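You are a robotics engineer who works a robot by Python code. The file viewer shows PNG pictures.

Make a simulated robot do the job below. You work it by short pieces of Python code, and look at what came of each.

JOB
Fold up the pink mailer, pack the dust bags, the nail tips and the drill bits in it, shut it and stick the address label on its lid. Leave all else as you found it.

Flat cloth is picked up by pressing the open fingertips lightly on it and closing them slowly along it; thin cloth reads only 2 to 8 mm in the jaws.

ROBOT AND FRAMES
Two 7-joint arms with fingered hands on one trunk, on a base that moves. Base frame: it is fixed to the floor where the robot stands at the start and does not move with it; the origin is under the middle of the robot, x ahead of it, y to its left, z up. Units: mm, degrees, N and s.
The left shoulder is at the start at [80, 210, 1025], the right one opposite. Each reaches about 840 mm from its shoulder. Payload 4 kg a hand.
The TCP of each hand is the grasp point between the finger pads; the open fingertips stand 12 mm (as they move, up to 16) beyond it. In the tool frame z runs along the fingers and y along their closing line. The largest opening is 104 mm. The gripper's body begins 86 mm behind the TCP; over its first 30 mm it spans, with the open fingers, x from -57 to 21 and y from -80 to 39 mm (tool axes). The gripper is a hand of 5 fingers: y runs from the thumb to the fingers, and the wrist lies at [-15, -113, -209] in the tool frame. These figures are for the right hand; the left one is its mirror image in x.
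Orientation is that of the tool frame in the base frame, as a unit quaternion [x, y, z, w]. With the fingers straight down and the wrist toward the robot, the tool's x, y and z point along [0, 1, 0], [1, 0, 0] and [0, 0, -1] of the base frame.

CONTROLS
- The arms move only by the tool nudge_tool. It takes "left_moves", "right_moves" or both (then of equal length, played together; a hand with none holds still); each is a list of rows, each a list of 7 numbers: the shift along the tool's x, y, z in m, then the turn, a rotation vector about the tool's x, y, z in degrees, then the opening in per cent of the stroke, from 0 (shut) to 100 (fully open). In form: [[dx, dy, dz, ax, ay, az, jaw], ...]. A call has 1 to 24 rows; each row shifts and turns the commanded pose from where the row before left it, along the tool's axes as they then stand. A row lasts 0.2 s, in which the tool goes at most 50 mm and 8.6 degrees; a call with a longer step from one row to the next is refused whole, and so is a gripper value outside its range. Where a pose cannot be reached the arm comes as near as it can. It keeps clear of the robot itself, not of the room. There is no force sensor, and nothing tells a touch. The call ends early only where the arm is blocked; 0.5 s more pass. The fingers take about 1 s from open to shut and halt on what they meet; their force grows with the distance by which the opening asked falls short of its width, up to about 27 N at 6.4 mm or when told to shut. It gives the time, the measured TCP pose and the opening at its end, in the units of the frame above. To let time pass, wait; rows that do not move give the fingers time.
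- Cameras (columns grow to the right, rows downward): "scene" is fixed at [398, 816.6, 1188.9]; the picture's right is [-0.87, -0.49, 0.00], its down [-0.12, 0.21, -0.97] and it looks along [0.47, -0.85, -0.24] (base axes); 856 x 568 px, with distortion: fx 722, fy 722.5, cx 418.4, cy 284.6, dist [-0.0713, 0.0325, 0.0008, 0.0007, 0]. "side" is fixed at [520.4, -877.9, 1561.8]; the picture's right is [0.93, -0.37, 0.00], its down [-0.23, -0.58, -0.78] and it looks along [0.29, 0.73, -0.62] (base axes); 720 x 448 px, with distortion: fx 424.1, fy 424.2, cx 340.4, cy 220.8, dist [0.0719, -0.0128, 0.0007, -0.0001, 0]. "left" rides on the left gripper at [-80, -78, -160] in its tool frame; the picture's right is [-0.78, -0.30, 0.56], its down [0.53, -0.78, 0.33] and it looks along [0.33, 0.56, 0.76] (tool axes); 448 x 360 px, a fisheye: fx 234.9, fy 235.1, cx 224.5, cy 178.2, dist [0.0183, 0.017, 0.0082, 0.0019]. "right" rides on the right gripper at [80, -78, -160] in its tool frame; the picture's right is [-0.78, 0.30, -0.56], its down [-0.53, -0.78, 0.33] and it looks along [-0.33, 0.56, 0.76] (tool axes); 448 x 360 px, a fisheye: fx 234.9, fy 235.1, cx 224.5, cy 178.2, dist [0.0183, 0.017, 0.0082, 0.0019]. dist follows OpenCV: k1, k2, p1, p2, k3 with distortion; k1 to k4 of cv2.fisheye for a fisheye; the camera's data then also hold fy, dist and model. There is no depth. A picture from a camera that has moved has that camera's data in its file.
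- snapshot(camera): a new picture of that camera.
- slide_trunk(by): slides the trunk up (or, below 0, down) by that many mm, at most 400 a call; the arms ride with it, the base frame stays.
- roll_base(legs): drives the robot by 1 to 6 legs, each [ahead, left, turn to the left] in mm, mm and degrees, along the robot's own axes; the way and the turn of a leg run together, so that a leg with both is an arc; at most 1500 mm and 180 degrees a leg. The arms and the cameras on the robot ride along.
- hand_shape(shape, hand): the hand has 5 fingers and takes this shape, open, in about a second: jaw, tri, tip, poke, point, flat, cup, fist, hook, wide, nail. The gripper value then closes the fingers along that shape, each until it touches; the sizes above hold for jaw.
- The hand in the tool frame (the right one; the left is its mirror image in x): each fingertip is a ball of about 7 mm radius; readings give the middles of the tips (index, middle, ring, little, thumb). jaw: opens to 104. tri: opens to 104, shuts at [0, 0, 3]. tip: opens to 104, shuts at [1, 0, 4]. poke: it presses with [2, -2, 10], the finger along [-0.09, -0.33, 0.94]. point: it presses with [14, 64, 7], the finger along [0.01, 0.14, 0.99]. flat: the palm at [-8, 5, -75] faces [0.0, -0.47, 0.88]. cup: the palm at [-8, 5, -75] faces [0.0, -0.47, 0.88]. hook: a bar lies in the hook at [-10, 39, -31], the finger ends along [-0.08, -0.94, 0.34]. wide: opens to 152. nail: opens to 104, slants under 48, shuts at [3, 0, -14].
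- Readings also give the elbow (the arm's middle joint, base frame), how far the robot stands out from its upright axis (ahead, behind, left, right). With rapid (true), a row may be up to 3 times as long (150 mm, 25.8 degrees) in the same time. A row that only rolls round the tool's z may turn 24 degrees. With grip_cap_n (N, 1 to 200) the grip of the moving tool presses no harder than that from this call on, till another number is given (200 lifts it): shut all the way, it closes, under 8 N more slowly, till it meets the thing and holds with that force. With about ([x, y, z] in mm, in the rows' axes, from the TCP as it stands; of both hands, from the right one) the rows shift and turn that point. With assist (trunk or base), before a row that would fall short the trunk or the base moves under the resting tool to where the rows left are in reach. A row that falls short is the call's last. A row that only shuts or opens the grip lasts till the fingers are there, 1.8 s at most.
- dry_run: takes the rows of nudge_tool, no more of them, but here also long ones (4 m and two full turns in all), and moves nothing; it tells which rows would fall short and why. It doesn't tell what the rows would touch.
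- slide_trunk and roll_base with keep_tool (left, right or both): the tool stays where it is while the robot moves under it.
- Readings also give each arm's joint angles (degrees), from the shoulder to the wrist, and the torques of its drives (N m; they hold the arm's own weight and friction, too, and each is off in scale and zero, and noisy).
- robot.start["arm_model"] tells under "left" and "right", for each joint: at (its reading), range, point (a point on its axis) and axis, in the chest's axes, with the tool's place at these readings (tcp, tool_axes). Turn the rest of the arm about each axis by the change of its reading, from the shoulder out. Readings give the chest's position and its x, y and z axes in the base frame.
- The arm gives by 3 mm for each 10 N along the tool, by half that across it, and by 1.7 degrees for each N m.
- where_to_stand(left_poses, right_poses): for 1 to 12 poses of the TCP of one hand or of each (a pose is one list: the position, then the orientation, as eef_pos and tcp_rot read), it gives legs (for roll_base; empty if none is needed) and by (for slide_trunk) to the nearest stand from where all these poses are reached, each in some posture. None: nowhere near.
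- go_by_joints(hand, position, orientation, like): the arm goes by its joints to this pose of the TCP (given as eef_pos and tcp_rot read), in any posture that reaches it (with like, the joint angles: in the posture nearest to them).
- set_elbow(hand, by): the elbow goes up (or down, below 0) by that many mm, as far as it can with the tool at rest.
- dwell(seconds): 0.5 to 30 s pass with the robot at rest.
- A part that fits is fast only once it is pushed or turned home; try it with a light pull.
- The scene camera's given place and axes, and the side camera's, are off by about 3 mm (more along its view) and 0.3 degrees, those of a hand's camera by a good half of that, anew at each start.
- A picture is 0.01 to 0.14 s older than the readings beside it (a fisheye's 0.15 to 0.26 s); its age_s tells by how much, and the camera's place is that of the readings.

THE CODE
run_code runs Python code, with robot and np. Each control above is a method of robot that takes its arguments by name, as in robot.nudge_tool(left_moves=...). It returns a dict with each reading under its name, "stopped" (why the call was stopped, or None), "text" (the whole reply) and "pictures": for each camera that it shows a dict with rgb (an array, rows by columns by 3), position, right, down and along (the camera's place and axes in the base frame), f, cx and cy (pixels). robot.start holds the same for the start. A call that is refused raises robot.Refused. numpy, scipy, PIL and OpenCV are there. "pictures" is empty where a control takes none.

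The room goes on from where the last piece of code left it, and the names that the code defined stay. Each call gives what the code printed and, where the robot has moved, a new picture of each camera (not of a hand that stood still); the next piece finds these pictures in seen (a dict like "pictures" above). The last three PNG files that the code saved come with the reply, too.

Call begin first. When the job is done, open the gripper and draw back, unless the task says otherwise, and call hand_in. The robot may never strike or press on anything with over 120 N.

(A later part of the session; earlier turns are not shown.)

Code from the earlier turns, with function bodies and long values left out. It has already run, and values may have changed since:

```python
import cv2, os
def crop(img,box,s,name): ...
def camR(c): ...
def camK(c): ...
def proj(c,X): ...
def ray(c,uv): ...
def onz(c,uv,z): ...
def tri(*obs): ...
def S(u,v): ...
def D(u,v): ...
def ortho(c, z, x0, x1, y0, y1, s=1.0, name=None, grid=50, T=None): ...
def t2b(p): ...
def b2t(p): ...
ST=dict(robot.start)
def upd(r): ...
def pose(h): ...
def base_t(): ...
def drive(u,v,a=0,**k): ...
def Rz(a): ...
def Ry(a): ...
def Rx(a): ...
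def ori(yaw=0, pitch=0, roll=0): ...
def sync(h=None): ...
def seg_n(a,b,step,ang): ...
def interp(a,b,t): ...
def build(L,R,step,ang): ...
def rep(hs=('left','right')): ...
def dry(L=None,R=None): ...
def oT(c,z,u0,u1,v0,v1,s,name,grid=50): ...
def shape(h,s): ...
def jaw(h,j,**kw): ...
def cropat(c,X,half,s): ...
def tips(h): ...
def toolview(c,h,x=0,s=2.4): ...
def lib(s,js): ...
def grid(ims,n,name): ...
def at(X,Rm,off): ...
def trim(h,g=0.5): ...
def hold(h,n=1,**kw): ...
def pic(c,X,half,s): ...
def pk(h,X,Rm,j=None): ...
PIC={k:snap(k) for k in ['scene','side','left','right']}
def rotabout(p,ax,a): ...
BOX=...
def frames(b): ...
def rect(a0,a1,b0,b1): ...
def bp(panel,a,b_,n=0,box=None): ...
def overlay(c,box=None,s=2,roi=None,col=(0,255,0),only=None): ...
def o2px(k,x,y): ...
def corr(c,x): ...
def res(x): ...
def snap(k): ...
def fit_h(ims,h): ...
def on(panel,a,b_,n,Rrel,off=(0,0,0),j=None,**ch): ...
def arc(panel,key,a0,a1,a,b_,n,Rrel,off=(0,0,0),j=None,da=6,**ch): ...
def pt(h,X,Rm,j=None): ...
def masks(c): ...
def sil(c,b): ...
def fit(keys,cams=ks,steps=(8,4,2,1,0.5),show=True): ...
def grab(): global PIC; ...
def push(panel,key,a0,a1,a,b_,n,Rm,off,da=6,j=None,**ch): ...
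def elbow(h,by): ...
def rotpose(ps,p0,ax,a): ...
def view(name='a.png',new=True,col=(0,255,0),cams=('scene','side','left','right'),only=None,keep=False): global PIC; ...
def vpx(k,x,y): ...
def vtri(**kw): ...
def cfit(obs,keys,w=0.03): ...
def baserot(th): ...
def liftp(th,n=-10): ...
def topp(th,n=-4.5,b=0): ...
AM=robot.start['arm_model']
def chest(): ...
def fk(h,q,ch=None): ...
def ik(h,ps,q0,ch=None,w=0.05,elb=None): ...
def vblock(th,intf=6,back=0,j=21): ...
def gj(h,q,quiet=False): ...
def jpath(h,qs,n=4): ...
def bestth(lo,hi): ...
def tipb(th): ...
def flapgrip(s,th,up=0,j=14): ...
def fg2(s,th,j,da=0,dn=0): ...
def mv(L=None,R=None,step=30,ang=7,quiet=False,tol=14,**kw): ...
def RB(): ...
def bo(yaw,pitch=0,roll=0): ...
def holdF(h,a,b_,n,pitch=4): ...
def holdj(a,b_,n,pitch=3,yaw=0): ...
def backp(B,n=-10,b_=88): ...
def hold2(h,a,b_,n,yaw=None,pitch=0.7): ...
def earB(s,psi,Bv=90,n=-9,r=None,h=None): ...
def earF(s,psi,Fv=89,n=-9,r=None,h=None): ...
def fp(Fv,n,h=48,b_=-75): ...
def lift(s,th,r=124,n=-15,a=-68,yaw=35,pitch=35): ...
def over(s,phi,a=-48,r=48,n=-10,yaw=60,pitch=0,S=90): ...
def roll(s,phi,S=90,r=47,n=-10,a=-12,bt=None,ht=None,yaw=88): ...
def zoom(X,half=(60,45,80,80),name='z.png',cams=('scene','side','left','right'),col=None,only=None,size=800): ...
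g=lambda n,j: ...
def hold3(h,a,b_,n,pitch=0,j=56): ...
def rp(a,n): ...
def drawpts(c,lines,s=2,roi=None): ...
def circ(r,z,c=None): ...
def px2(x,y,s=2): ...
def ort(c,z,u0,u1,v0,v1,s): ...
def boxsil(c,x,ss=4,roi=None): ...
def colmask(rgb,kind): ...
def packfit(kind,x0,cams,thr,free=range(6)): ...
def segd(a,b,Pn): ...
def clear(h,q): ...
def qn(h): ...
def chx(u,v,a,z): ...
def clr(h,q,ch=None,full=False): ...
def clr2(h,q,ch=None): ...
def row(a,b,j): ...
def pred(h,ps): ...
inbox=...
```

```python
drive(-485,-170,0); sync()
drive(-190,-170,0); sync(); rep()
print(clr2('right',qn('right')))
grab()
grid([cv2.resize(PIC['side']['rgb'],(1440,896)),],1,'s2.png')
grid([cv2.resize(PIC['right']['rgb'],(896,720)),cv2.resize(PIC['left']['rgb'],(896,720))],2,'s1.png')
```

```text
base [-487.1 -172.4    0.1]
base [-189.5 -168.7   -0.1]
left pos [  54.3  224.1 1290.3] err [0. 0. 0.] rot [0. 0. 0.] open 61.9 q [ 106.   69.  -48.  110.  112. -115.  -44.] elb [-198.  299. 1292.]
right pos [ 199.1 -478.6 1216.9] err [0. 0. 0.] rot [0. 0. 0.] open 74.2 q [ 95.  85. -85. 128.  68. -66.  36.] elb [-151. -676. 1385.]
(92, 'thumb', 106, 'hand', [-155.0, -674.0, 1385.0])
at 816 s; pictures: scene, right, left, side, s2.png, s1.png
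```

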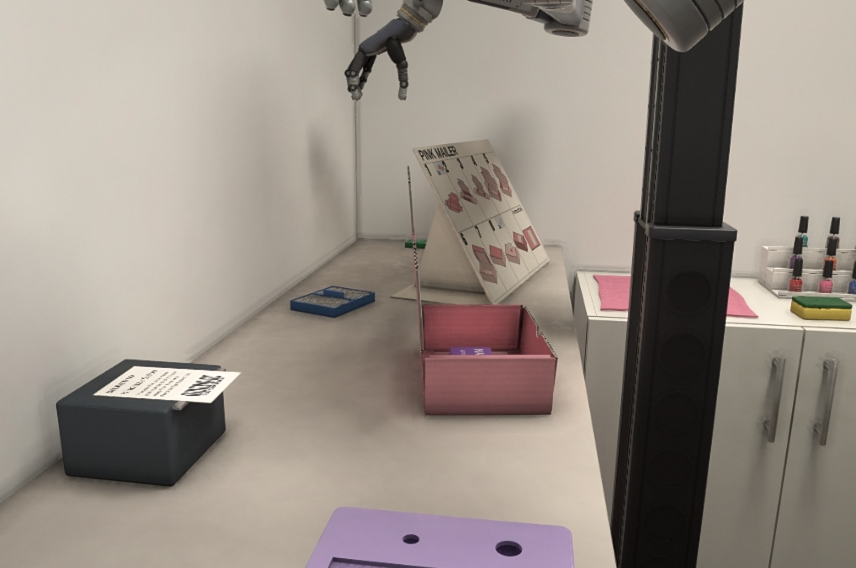

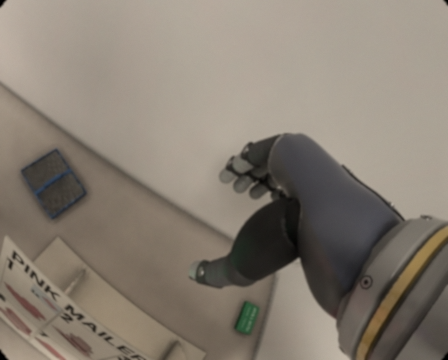

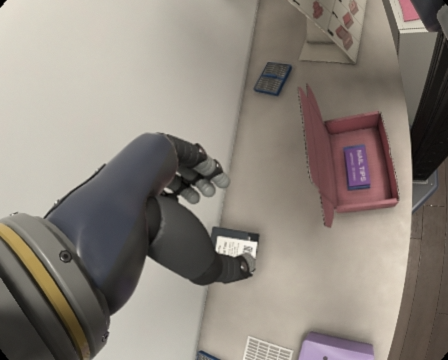

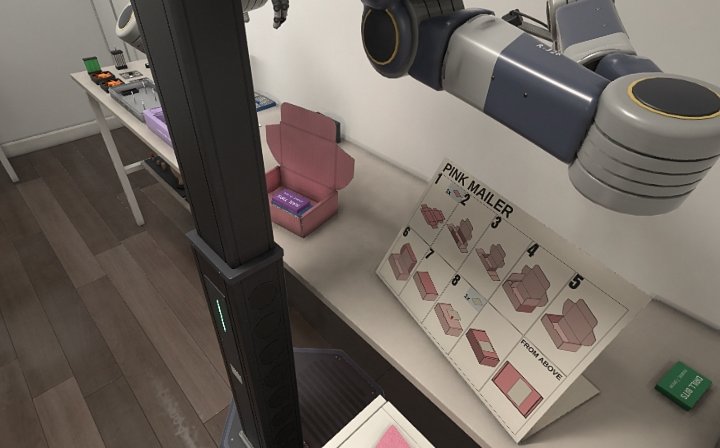

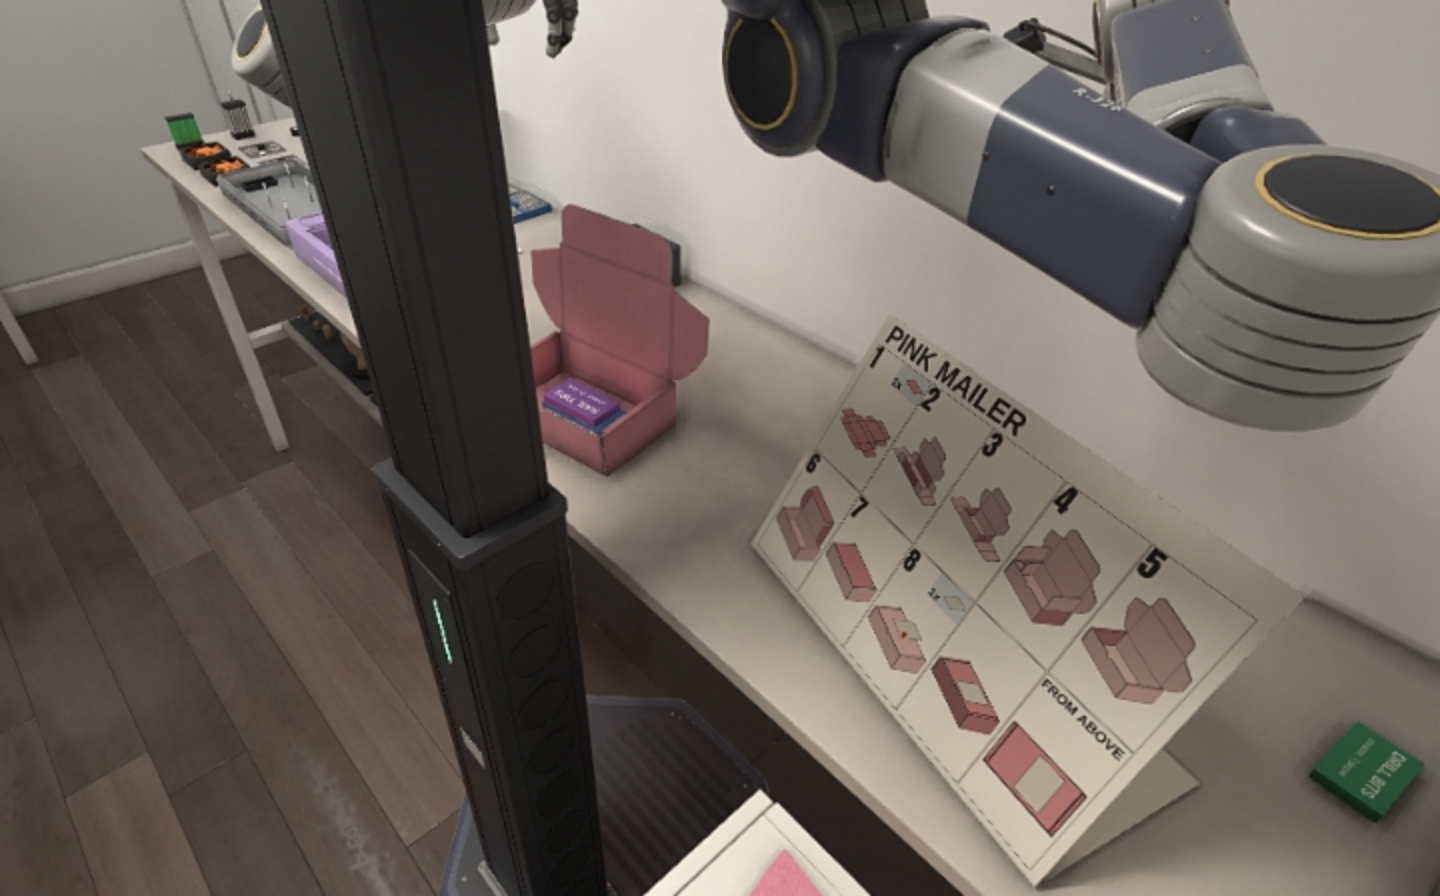

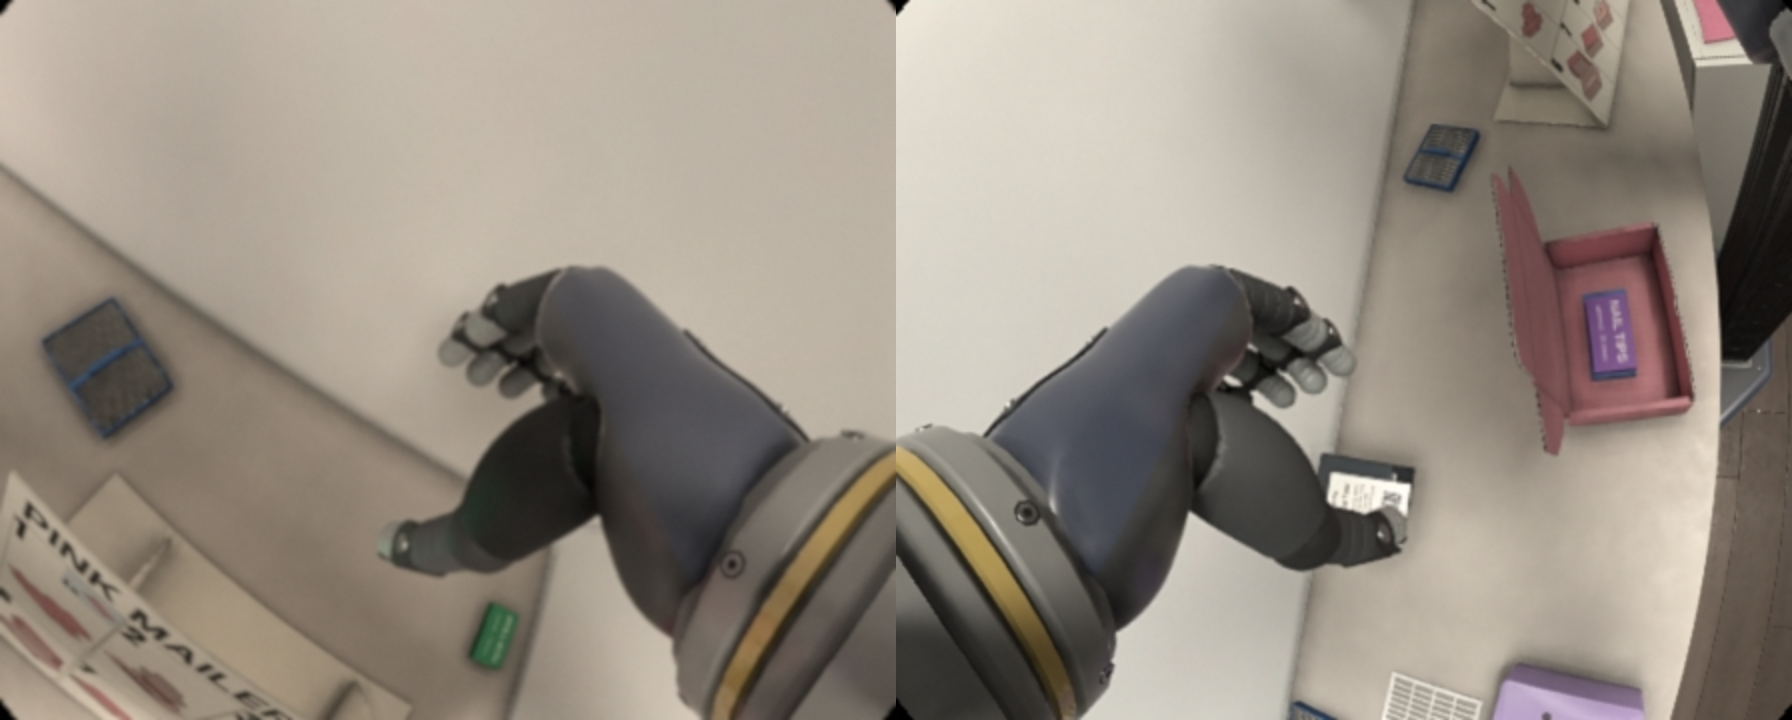

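```python
P=lambda u,v,z,yaw,j=None,pitch=0:(np.array([u,v,z],float),ori(yaw,pitch),j)
path=[P(190,-600,1190,-45),P(180,-760,1170,-96,66),P(174,-815,1080,-96),P(174,-828,960,-96),P(174,-831,871.5,-96)]
dry(R=path)
q=qn('right')
for ps in path:
    q,err=ik('right',ps,q,w=0.05); print(ps[0],q.round(),clr2('right',q),round(err,1))
print(ST['chest'] if 'chest' in ST else [k for k in ST])
```

```text
every row is in reach
right fingertips at the last pose, as now bent (base frame): [[1253.0, -744.0, 865.0], [1236.0, -747.0, 865.0], [1221.0, -752.0, 869.0], [1207.0, -758.0, 883.0], [1225.0, -660.0, 866.0]]
[ 190. -600. 1190.] [ 97.  81. -89. 121.  48. -82.  70.] (96, 'thumb', 124, 'hand', [-165.0, -670.0, 1367.0]) 0.1
[ 180. -760. 1170.] [ 89.  80. -88.  91.  43. -97.  95.] (153, 'thumb', 50, 'cam', [-122.0, -674.0, 1362.0]) 0.0
[ 174. -815. 1080.] [ 89.  73. -95.  77.  36. -81.  91.] (131, 'fore', 42, 'hand', [-125.0, -665.0, 1326.0]) 0.0
[ 174. -828.  960.] [  84.   62. -100.   59.   29.  -65.   94.] (45, 'fore', 29, 'hand', [-102.0, -644.0, 1275.0]) 0.0
[ 174.  -831.   871.5] [  75.   54. -101.   39.   26.  -52.   97.] (-4, 'fore', 26, 'hand', [-64.0, -619.0, 1241.0]) 0.0
['stopped', 'text', 'clock', 'left_eef_pos', 'left_tcp_rot', 'left_opening', 'left_shape', 'left_fingertips', 'left_joint angles', 'left_joint torques', 'left_elbow', 'right_eef_pos', 'right_tcp_rot', 'right_opening', 'right_shape', 'right_fingertips', 'right_joint angles', 'right_joint torques', 'right_elbow', 'trunk travel left (down, up)', 'robot x, y, heading', 'stands out', 'chest position', 'chest axes', 'pictures', 'arm_model', "left joints allow a turn about the tool's z of", "right joints allow a turn about the tool's z of", 'left hand out of reach, approached as far as the arm can', 'right hand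 out of reach, approached as far as the arm can']
at 816 s; pictures: scene, side
```

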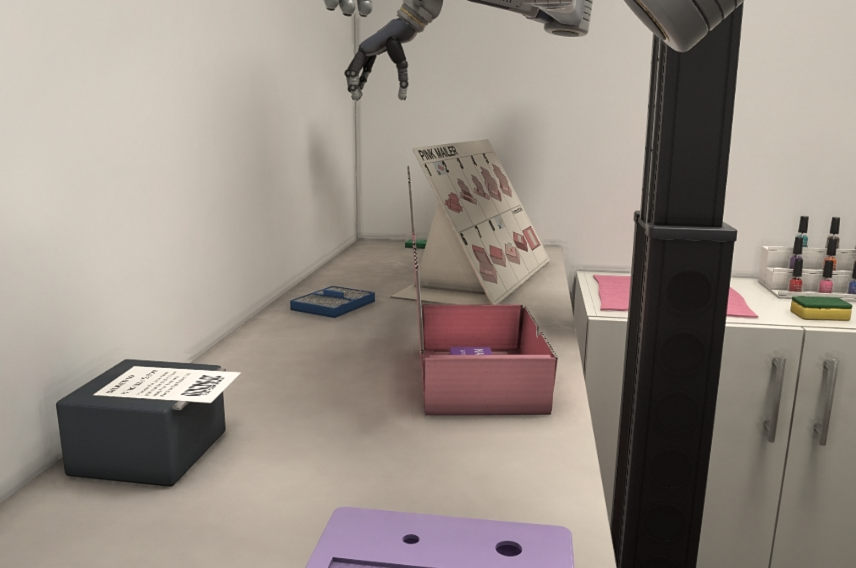

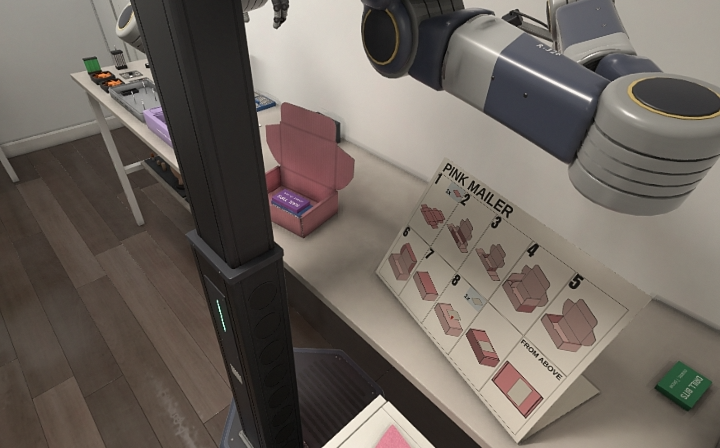

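```python
print(chest(), base_t())
qf=np.array([75,54,-101,39,26,-52,97.])
for bu in(-190,-160,-130):
  for cz in (1414,1380,1450):
    for el in (1260,1300,1340,1400):
        ch=chx(bu,-170,0,cz)
        q,err=ik('right',P(174,-831,871.5,-96),qf,ch=ch,w=0.01,elb=el)
        print(bu,cz,el,q.round(),clr2('right',q,ch),round(err,1))
print(AM['right']['range'])
```

```text
(array([-187.6, -167.5, 1414.2]), array([[ 1., -0., -0.],
       [ 0.,  1.,  0.],
       [ 0., -0.,  1.]])) (np.float64(-189.53361796070885), np.float64(-168.74231141810304), np.float64(-0.10000000000000142))
-190 1414 1260 [  74.   58. -111.   40.   34.  -50.  101.] (7, 'fore', 26, 'hand', [-55.0, -630.0, 1260.0]) 0.0
-190 1414 1300 [  69.   65. -132.   40.   52.  -44.  110.] (32, 'fore', 26, 'hand', [-23.0, -642.0, 1298.0]) 0.0
-190 1414 1340 [  64.   69. -147.   40.   65.  -39.  114.] (49, 'fore', 26, 'hand', [8.0, -640.0, 1321.0]) 0.1
-190 1414 1400 [  64.   69. -147.   40.   65.  -39.  114.] (49, 'fore', 26, 'hand', [8.0, -640.0, 1322.0]) 0.2
-190 1380 1260 [  77.   65. -118.   48.   40.  -53.  104.] (7, 'fore', 26, 'hand', [-61.0, -649.0, 1259.0]) 0.0
-190 1380 1300 [  71.   72. -135.   48.   55.  -47.  112.] (32, 'fore', 26, 'hand', [-27.0, -656.0, 1299.0]) 0.0
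-190 1380 1340 [  66.   75. -147.   48.   65.  -41.  116.] (47, 'fore', 26, 'hand', [1.0, -652.0, 1320.0]) 0.1
-190 1380 1400 [  67.   75. -147.   49.   65.  -41.  116.] (47, 'fore', 26, 'hand', [1.0, -652.0, 1320.0]) 0.2
-190 1450 1260 [ 69.  50. -97.  28.  25. -45.  96.] (9, 'fore', 26, 'hand', [-41.0, -601.0, 1260.0]) 0.0
-190 1450 1300 [  65.   57. -127.   28.   50.  -40.  105.] (34, 'fore', 26, 'hand', [-12.0, -619.0, 1298.0]) 0.0
-190 1450 1340 [  61.   61. -147.   28.   69.  -36.  110.] (50, 'fore', 26, 'hand', [17.0, -619.0, 1320.0]) 0.1
-190 1450 1400 [  61.   61. -147.   28.   69.  -36.  110.] (50, 'fore', 26, 'hand', [17.0, -619.0, 1320.0]) 0.3
-160 1414 1260 [  81.   58. -113.   46.   31.  -51.  102.] (7, 'fore', 26, 'hand', [-56.0, -635.0, 1260.0]) 0.0
-160 1414 1300 [  76.   65. -131.   46.   45.  -45.  112.] (32, 'fore', 26, 'hand', [-25.0, -651.0, 1299.0]) 0.0
-160 1414 1340 [  70.   70. -147.   46.   58.  -39.  119.] (53, 'fore', 26, 'hand', [13.0, -651.0, 1328.0]) 0.0
-160 1414 1400 [  70.   70. -147.   46.   58.  -39.  119.] (53, 'fore', 26, 'hand', [12.0, -652.0, 1328.0]) 0.2
-160 1380 1260 [  83.   64. -119.   54.   36.  -53.  105.] (7, 'fore', 26, 'hand', [-62.0, -653.0, 1260.0]) 0.0
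-160 1380 1300 [  78.   72. -134.   54.   48.  -47.  114.] (32, 'fore', 26, 'hand', [-29.0, -663.0, 1299.0]) 0.0
-160 1380 1340 [  72.   76. -147.   54.   58.  -41.  120.] (51, 'fore', 26, 'hand', [6.0, -662.0, 1326.0]) 0.0
-160 1380 1400 [  72.   76. -147.   54.   58.  -41.  120.] (51, 'fore', 26, 'hand', [6.0, -662.0, 1326.0]) 0.2
-160 1450 1260 [  77.   50. -102.   36.   23.  -46.   98.] (9, 'fore', 26, 'hand', [-45.0, -608.0, 1260.0]) 0.0
-160 1450 1300 [  73.   58. -126.   36.   42.  -42.  108.] (33, 'fore', 26, 'hand', [-17.0, -631.0, 1299.0]) 0.0
-160 1450 1340 [  67.   63. -147.   36.   60.  -36.  116.] (55, 'fore', 26, 'hand', [22.0, -634.0, 1329.0]) 0.0
-160 1450 1400 [  67.   63. -147.   36.   60.  -36.  116.] (55, 'fore', 26, 'hand', [22.0, -634.0, 1329.0]) 0.2
-130 1414 1260 [  88.   57. -115.   52.   27.  -50.  103.] (7, 'fore', 26, 'hand', [-57.0, -635.0, 1260.0]) 0.0
-130 1414 1300 [  83.   65. -131.   52.   39.  -46.  113.] (33, 'fore', 26, 'hand', [-26.0, -655.0, 1299.0]) 0.0
-130 1414 1340 [  75.   71. -147.   52.   51.  -39.  122.] (56, 'fore', 26, 'hand', [16.0, -660.0, 1332.0]) 0.0
-130 1414 1400 [  75.   71. -147.   52.   51.  -39.  122.] (56, 'fore', 26, 'hand', [16.0, -660.0, 1332.0]) 0.2
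-130 1380 1260 [  90.   64. -120.   59.   33.  -53.  105.] (7, 'fore', 26, 'hand', [-62.0, -653.0, 1260.0]) 0.0
-130 1380 1300 [  84.   72. -134.   59.   43.  -48.  115.] (32, 'fore', 26, 'hand', [-30.0, -667.0, 1299.0]) 0.0
-130 1380 1340 [  77.   77. -147.   59.   52.  -41.  123.] (54, 'fore', 26, 'hand', [9.0, -669.0, 1330.0]) 0.0
-130 1380 1400 [  77.   77. -147.   59.   52.  -41.  123.] (54, 'fore', 26, 'hand', [9.0, -669.0, 1330.0]) 0.2
-130 1450 1260 [  85.   50. -105.   42.   20.  -46.   99.] (9, 'fore', 26, 'hand', [-46.0, -611.0, 1260.0]) 0.0
-130 1450 1300 [  80.   58. -126.   42.   35.  -42.  110.] (33, 'fore', 26, 'hand', [-19.0, -636.0, 1299.0]) 0.0
-130 1450 1340 [  73.   64. -147.   42.   52.  -36.  121.] (59, 'fore', 26, 'hand', [26.0, -645.0, 1334.0]) 0.0
-130 1450 1400 [  73.   64. -147.   42.   52.  -36.  121.] (59, 'fore', 26, 'hand', [26.0, -646.0, 1334.0]) 0.2
[[-107.0, 107.0], [-66.0, 124.0], [-147.0, 147.0], [2.0, 147.0], [-164.0, 164.0], [-115.0, 115.0], [-172.0, 172.0]]
at 816 s; pictures: none, as the robot has not moved
```

```python
mv(R=[P(190,-600,1190,-45),P(180,-760,1170,-96,66)])
print(clr2('right',qn('right')))
elbow('right',120)
print(clr2('right',qn('right')), pred('right',P(174,-810,1060,-96)))
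c=snap('right'); s=snap('side')
grid([cv2.resize(c['rgb'],(896,720))],1,'s1.png')
```

```text
right pos [ 182.3 -758.7 1168.6] err [ 2.3  1.3 -1.4] rot [0.4 0.1 0. ] open 69.9 q [ 89.  79. -88.  91.  42. -97.  95.] elb [-121. -673. 1358.]
(153, 'thumb', 49, 'cam', [-121.0, -675.0, 1361.0])
right pos [ 183.2 -756.7 1167.9] err [ 3.2  3.3 -2.1] rot [0.  0.1 0. ] open 69.9 q [  86.  100. -109.   91.   62.  -80.  108.] elb [-104. -675. 1478.]
(153, 'thumb', 49, 'cam', [-105.0, -676.0, 1477.0]) ((125, 'wrist', 47, 'hand', [-94.0, -681.0, 1411.0]), np.float64(0.0))
at 821 s; pictures: scene, right, left, side, s1.png
```

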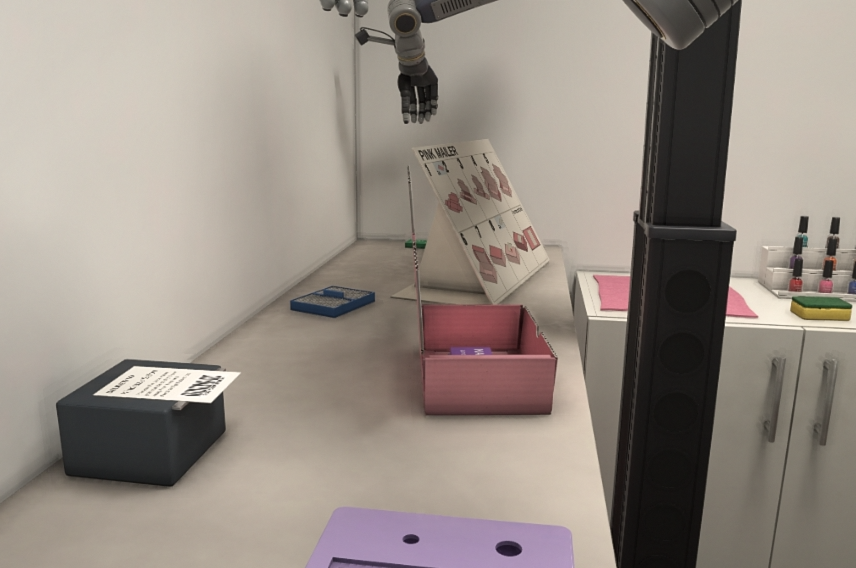

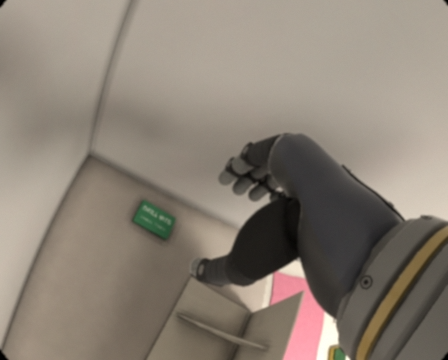

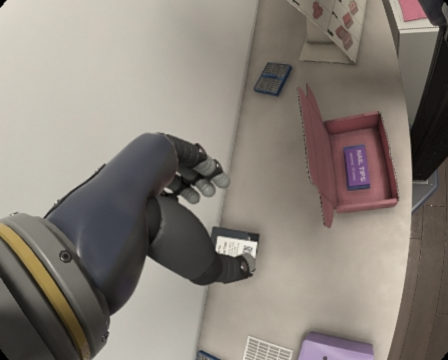

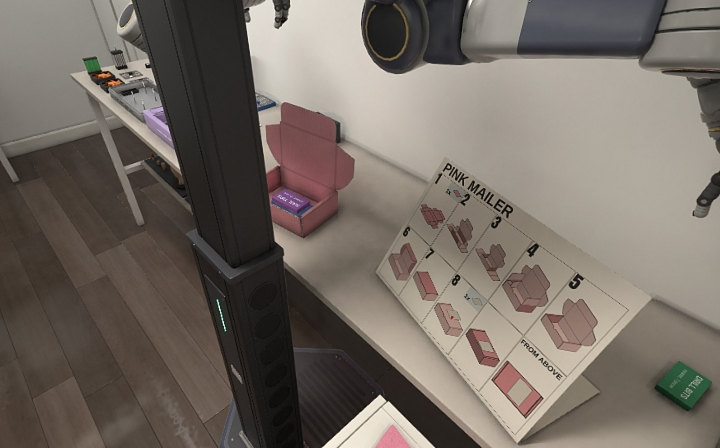

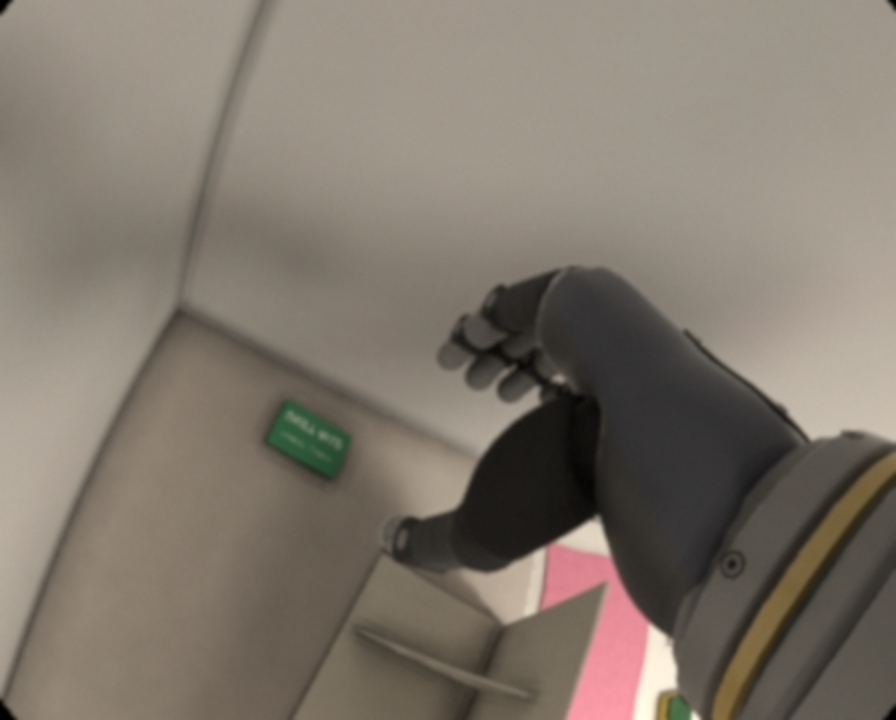

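```python
mv(R=[P(174,-800,1040,-96)])
print(clr2('right',qn('right')))
elbow('right',80)
print(clr2('right',qn('right')))
c2=snap('right')
for px in [(91,153),(150,184),(225,222),(190,278)]:
    print(px,b2t(onz(c,px,861)).round())
grid([cv2.resize(c2['rgb'],(1344,1080),interpolation=cv2.INTER_CUBIC)],1,'s1.png')
```

```text
right pos [ 176.2 -799.8 1037.4] err [ 2.2  0.2 -2.6] rot [-0.1  0.2  0. ] open 69.9 q [  83.   84. -120.   76.   50.  -67.  109.] elb [ -88. -679. 1398.]
(114, 'wrist', 54, 'cam', [-88.0, -680.0, 1396.0])
right pos [ 178.1 -798.9 1035.5] err [ 4.1  1.1 -4.5] rot [0.  0.1 0. ] open 69.9 q [  71.   98. -144.   76.   69.  -50.  120.] elb [ -19. -663. 1477.]
(113, 'wrist', 56, 'cam', [-22.0, -663.0, 1475.0])
(91, 153) [ 345. -899.  861.]
(150, 184) [ 201. -899.  861.]
(225, 222) [  -2. -895.  861.]
(190, 278) [  51. -740.  861.]
at 824 s; pictures: scene, right, side, s1.png
```

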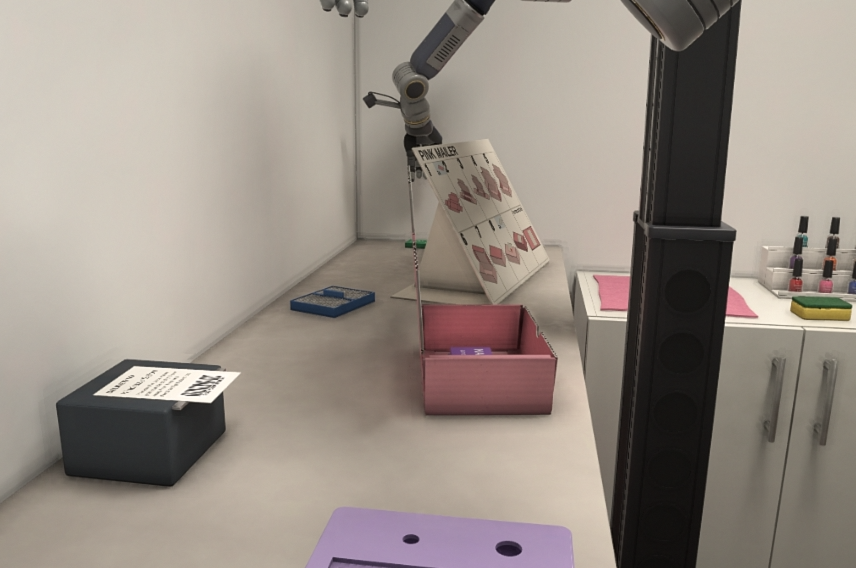

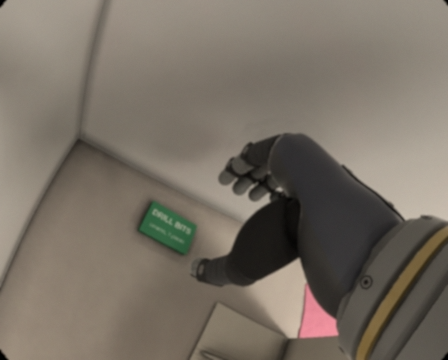

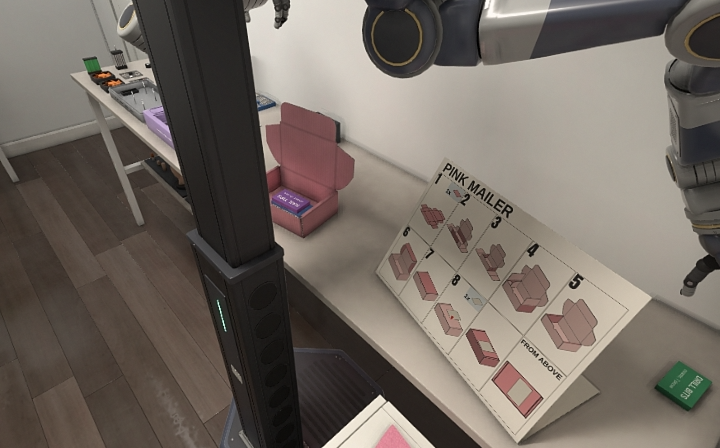

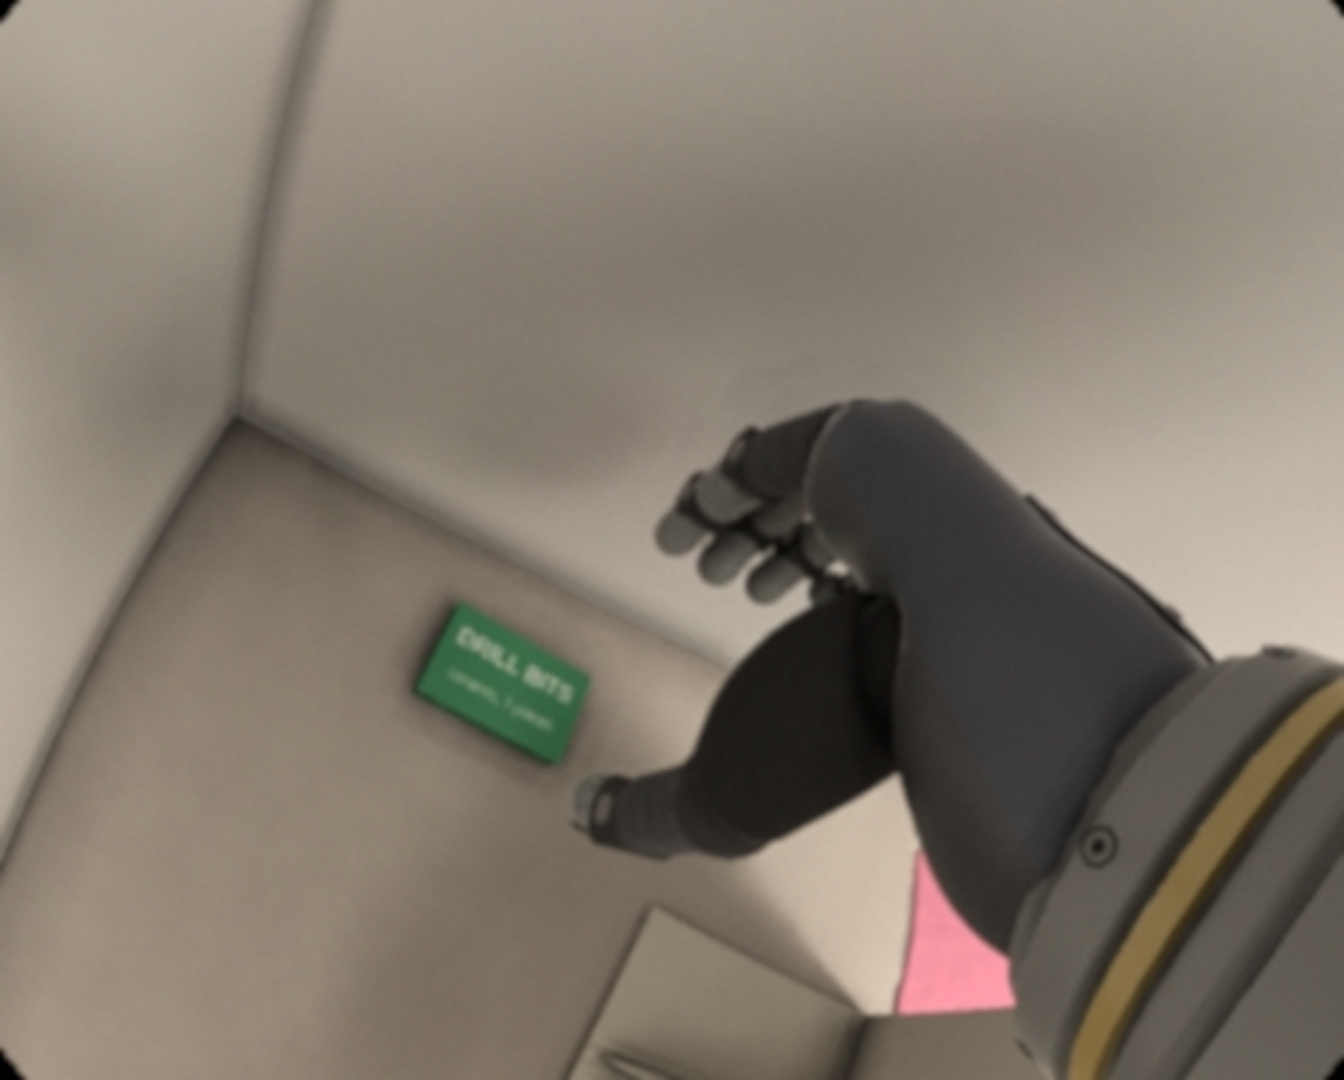

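```python
x0=[169,-829,-5.6,81,51,12]
print(packfit('green',x0,[c2],0.14,free=range(5)))
print(packfit('green',x0,[c],0.14,free=range(5)))
print(packfit('green',x0,[c2,c,s],0.14,free=range(6)))
for px in [(80,138),(150,176),(235,218)]:
    print(px,b2t(onz(c2,px,861)).round())
print(ST['right_fingertips'])
```

```text
[ 164.7 -826.5   -5.5   79.6   49.5   12. ]
[ 166.8 -828.2   -5.9   79.4   49.4   12. ]
[ 166.1 -828.9   -5.    79.8   50.7   11.9]
(80, 138) [ 344. -894.  861.]
(150, 176) [ 218. -893.  861.]
(235, 218) [  49. -894.  861.]
[[6.2, 41.8, 4.3], [-10.9, 40.9, 3.6], [-27.2, 41.9, -0.7], [-42.4, 43.8, -12.9], [-0.2, -42.3, 2.2]]
at 824 s; pictures: none, as the robot has not moved
```

```python
def fixto(h,ps,n=2,tol=1.0):
    for _ in range(n):
        p,Rm=pose(h)
        if np.linalg.norm(p-ps[0])<tol: break
        sync(h); mv(**{h[0].upper():(ps[0],ps[1],None)},quiet=True)
sync('right')
mv(R=P(171,-818,960,-96))
print(clr2('right',qn('right')), pred('right',P(171,-825,900,-96)))
elbow('right',50); sync('right')
print(clr2('right',qn('right')), pred('right',P(171,-825,871,-96)))
mv(R=P(171,-824,905,-96))
print(clr2('right',qn('right')), pred('right',P(171,-825,871,-96)))
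c3=snap('right')
print(packfit('green',x0,[c3],0.14,free=range(3)))
grid([cv2.resize(c3['rgb'],(1344,1080),interpolation=cv2.INTER_CUBIC)],1,'s1.png')
```

```text
right pos [ 168.9 -819.6  960.6] err [-2.1 -1.6  0.6] rot [0.1 0.2 0. ] open 69.9 q [  77.   80. -132.   63.   53.  -53.  114.] elb [ -52. -672. 1377.]
(83, 'fore', 35, 'hand', [-55.0, -674.0, 1375.0]) ((48, 'fore', 32, 'hand', [-33.0, -658.0, 1326.0]), np.float64(0.0))
right pos [ 167.8 -819.3  961.7] err [-3.2 -1.3  1.7] rot [0.  0.1 0. ] open 69.9 q [  70.   84. -145.   62.   62.  -46.  120.] elb [ -14. -665. 1409.]
(93, 'fore', 36, 'hand', [-17.0, -667.0, 1409.0]) ((46, 'fore', 32, 'hand', [5.0, -641.0, 1323.0]), np.float64(0.0))
right pos [ 171.7 -822.1  903.7] err [ 0.7  1.9 -1.3] rot [ 0.1  0.3 -0.1] open 69.9 q [  72.   71. -136.   50.   52.  -47.  114.] elb [ -30. -658. 1335.]
(54, 'fore', 35, 'hand', [-28.0, -658.0, 1336.0]) ((35, 'fore', 32, 'hand', [-17.0, -643.0, 1307.0]), np.float64(0.0))
[ 165.9 -826.6   -5.3   81.    51.    12. ]
at 827 s; pictures: scene, right, side, s1.png
```

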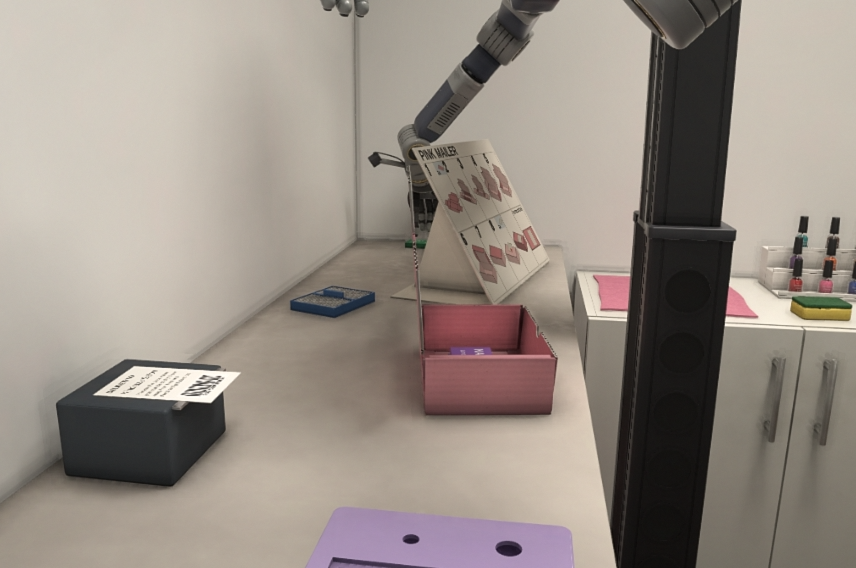

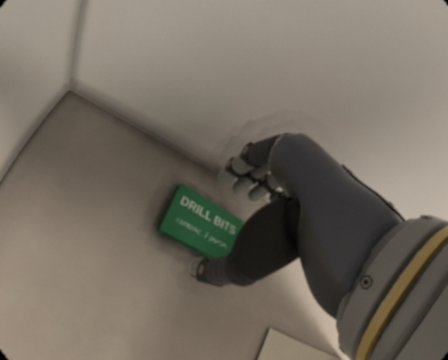

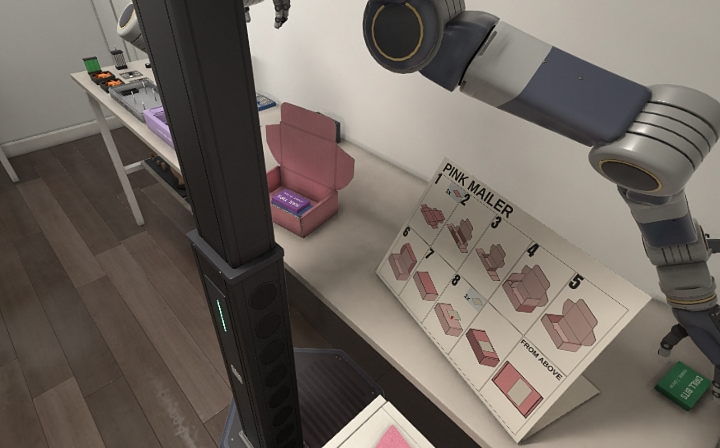

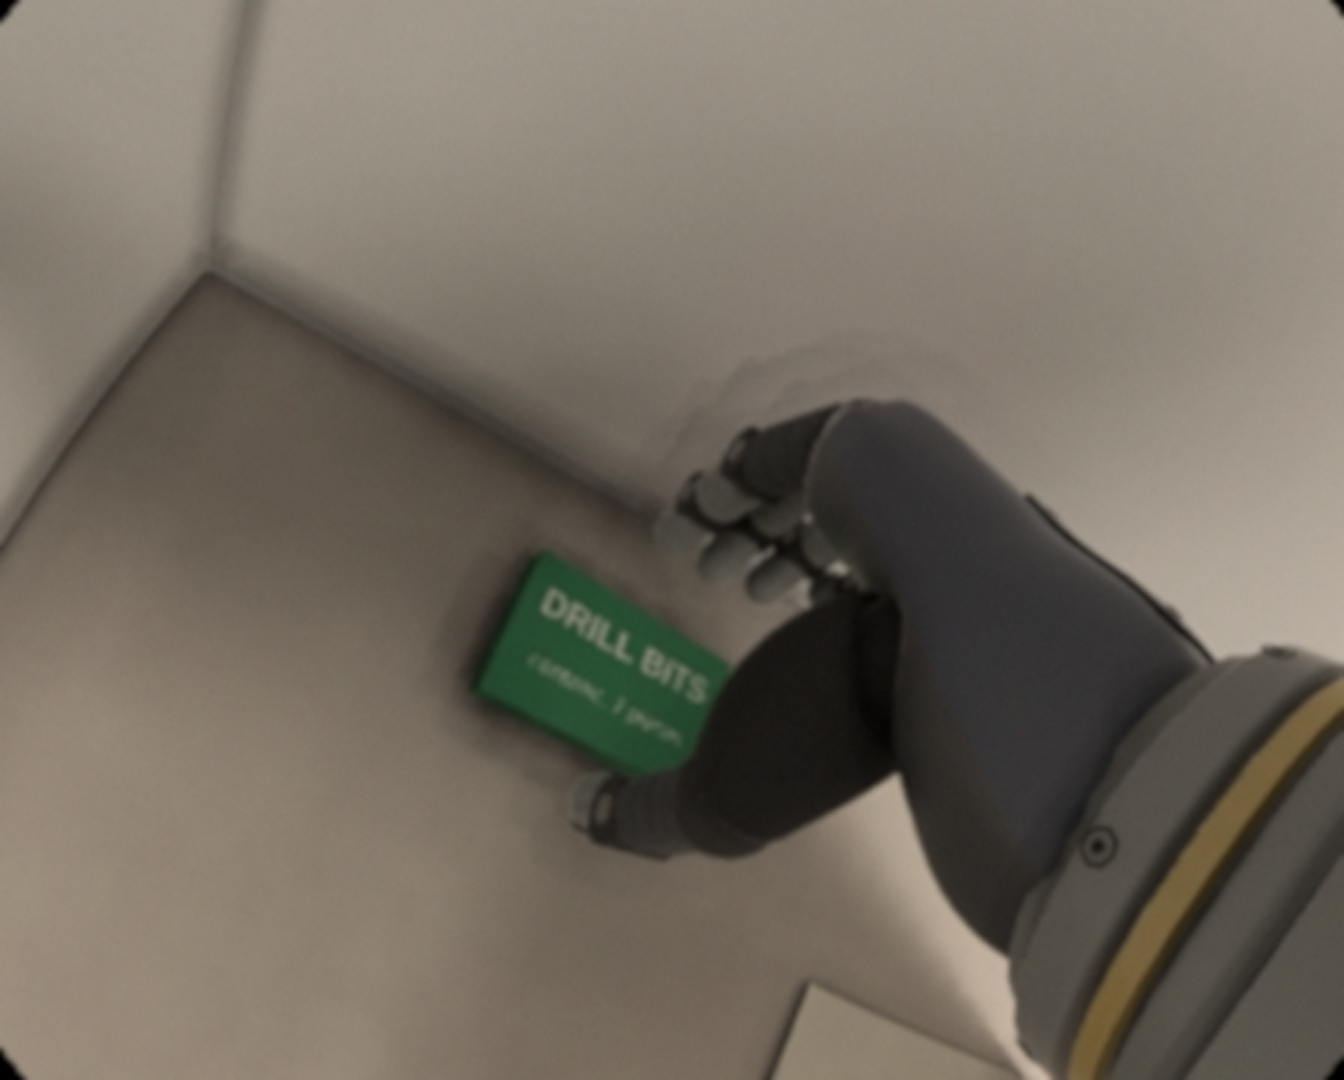

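```python
elbow('right',30); sync('right')
mv(R=P(171,-825,888,-96),step=10)
print(clr2('right',qn('right')))
sync('right')
mv(R=P(171,-825.5,872,-96),step=8)
print(clr2('right',qn('right')))
c3=snap('right')
grid([cv2.resize(c3['rgb'],(1344,1080),interpolation=cv2.INTER_CUBIC)],1,'s1.png')
```

```text
right pos [ 173.1 -820.5  902.8] err [ 2.1  3.5 -2.2] rot [ 0.1 -0.4  0. ] open 69.9 q [  68.   74. -145.   50.   60.  -42.  119.] elb [  -4. -652. 1354.]
right pos [ 171.  -826.6  890.9] err [ 0.  -1.6  2.9] rot [0.2 0.3 0. ] open 69.9 q [  68.   70. -142.   45.   58.  -43.  115.] elb [  -8. -651. 1334.]
(53, 'fore', 29, 'hand', [-11.0, -652.0, 1336.0])
right pos [ 170.6 -825.1  873.4] err [-0.4  0.4  1.4] rot [-0.3 -0.2 -0.1] open 69.9 q [  69.   65. -136.   41.   53.  -43.  114.] elb [ -17. -642. 1311.]
(35, 'fore', 31, 'hand', [-19.0, -645.0, 1309.0])
at 829 s; pictures: scene, right, side, s1.png
```

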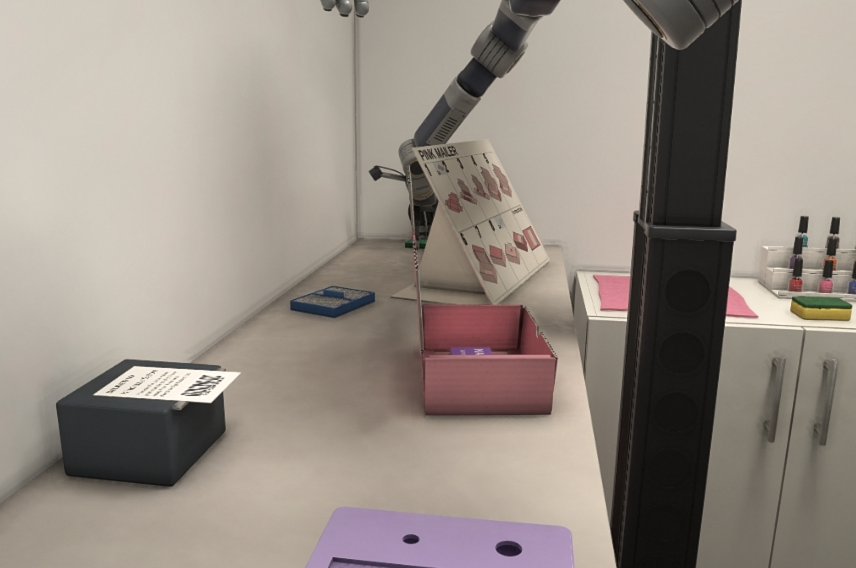

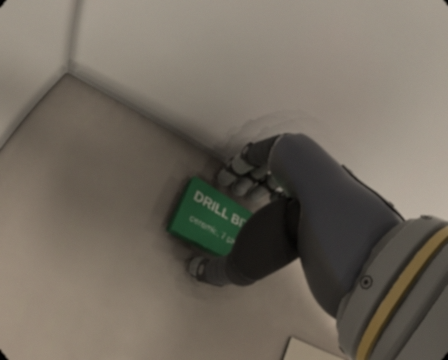

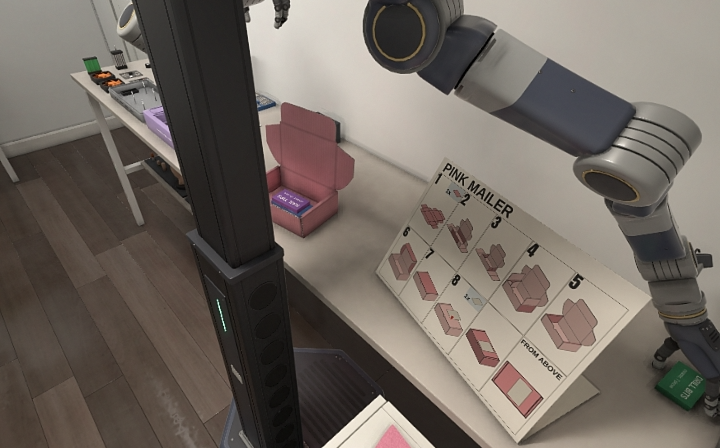

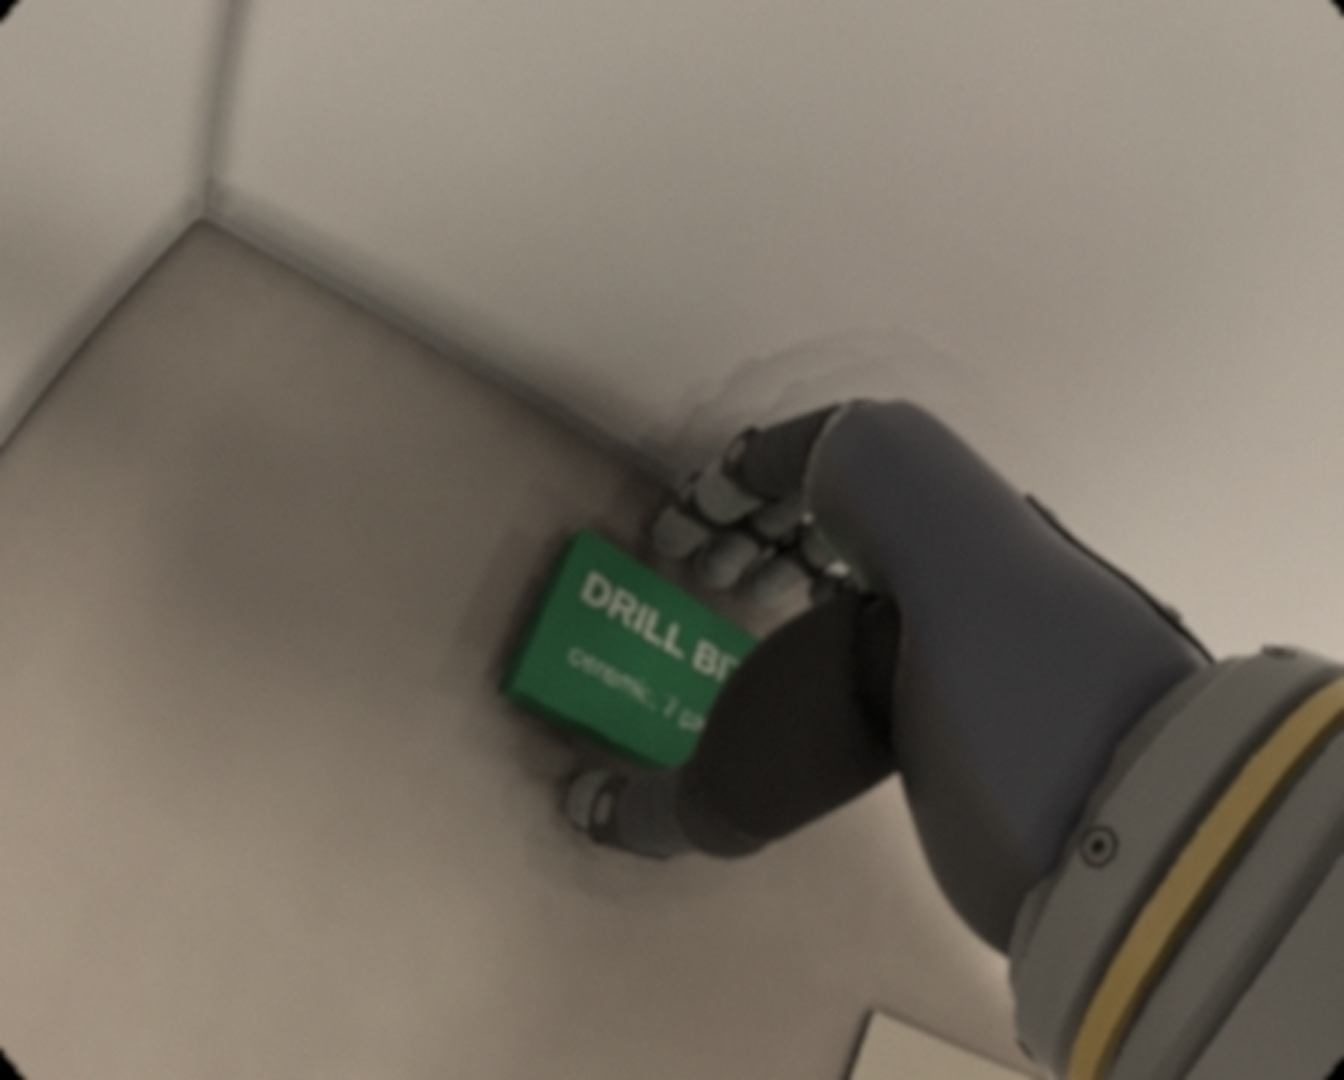

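```python
mv(R=P(171,-826,870.8,-96,0),grip_cap_n=10)
print(clr2('right',qn('right')),ST['right_fingertips'])
if ST['right_opening']<45:
    print('odd opening')
else:
    if ST['right_opening']>54:
        jaw('right',0); rep(['right'])
    print(clr2('right',qn('right')))
    mv(R=P(171,-822,915,-96),step=23)
    print(clr2('right',qn('right')))
c3=snap('right')
grid([cv2.resize(c3['rgb'],(1344,1080),interpolation=cv2.INTER_CUBIC)],1,'s1.png')
```

```text
right pos [ 171.1 -826.   871.4] err [0.1 0.  0.6] rot [-0.3 -0.2  0. ] open 59.5 q [  69.   64. -134.   40.   51.  -44.  113.] elb [ -20. -644. 1305.]
(34, 'fore', 31, 'hand', [-20.0, -643.0, 1306.0]) [[5.8, 36.8, 3.5], [-11.1, 34.2, 3.7], [-26.8, 33.9, 0.3], [-41.5, 36.3, -11.8], [-0.1, -37.7, 2.8]]
right pos [ 171.  -826.5  871.4] err [-0.  -0.5  0.6] rot [-0.3 -0.2  0. ] open 45.7 q [  69.   64. -134.   40.   51.  -43.  113.] elb [ -19. -644. 1309.]
(34, 'fore', 29, 'hand', [-20.0, -644.0, 1306.0])
right pos [ 168.3 -822.7  915.3] err [-2.7 -0.7  0.3] rot [-0.3 -0.2  0. ] open 43.1 q [  76.   69. -127.   53.   44.  -52.  112.] elb [ -53. -660. 1325.]
(47, 'fore', 35, 'hand', [-55.0, -659.0, 1325.0])
at 832 s; pictures: scene, right, side, s1.png
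```

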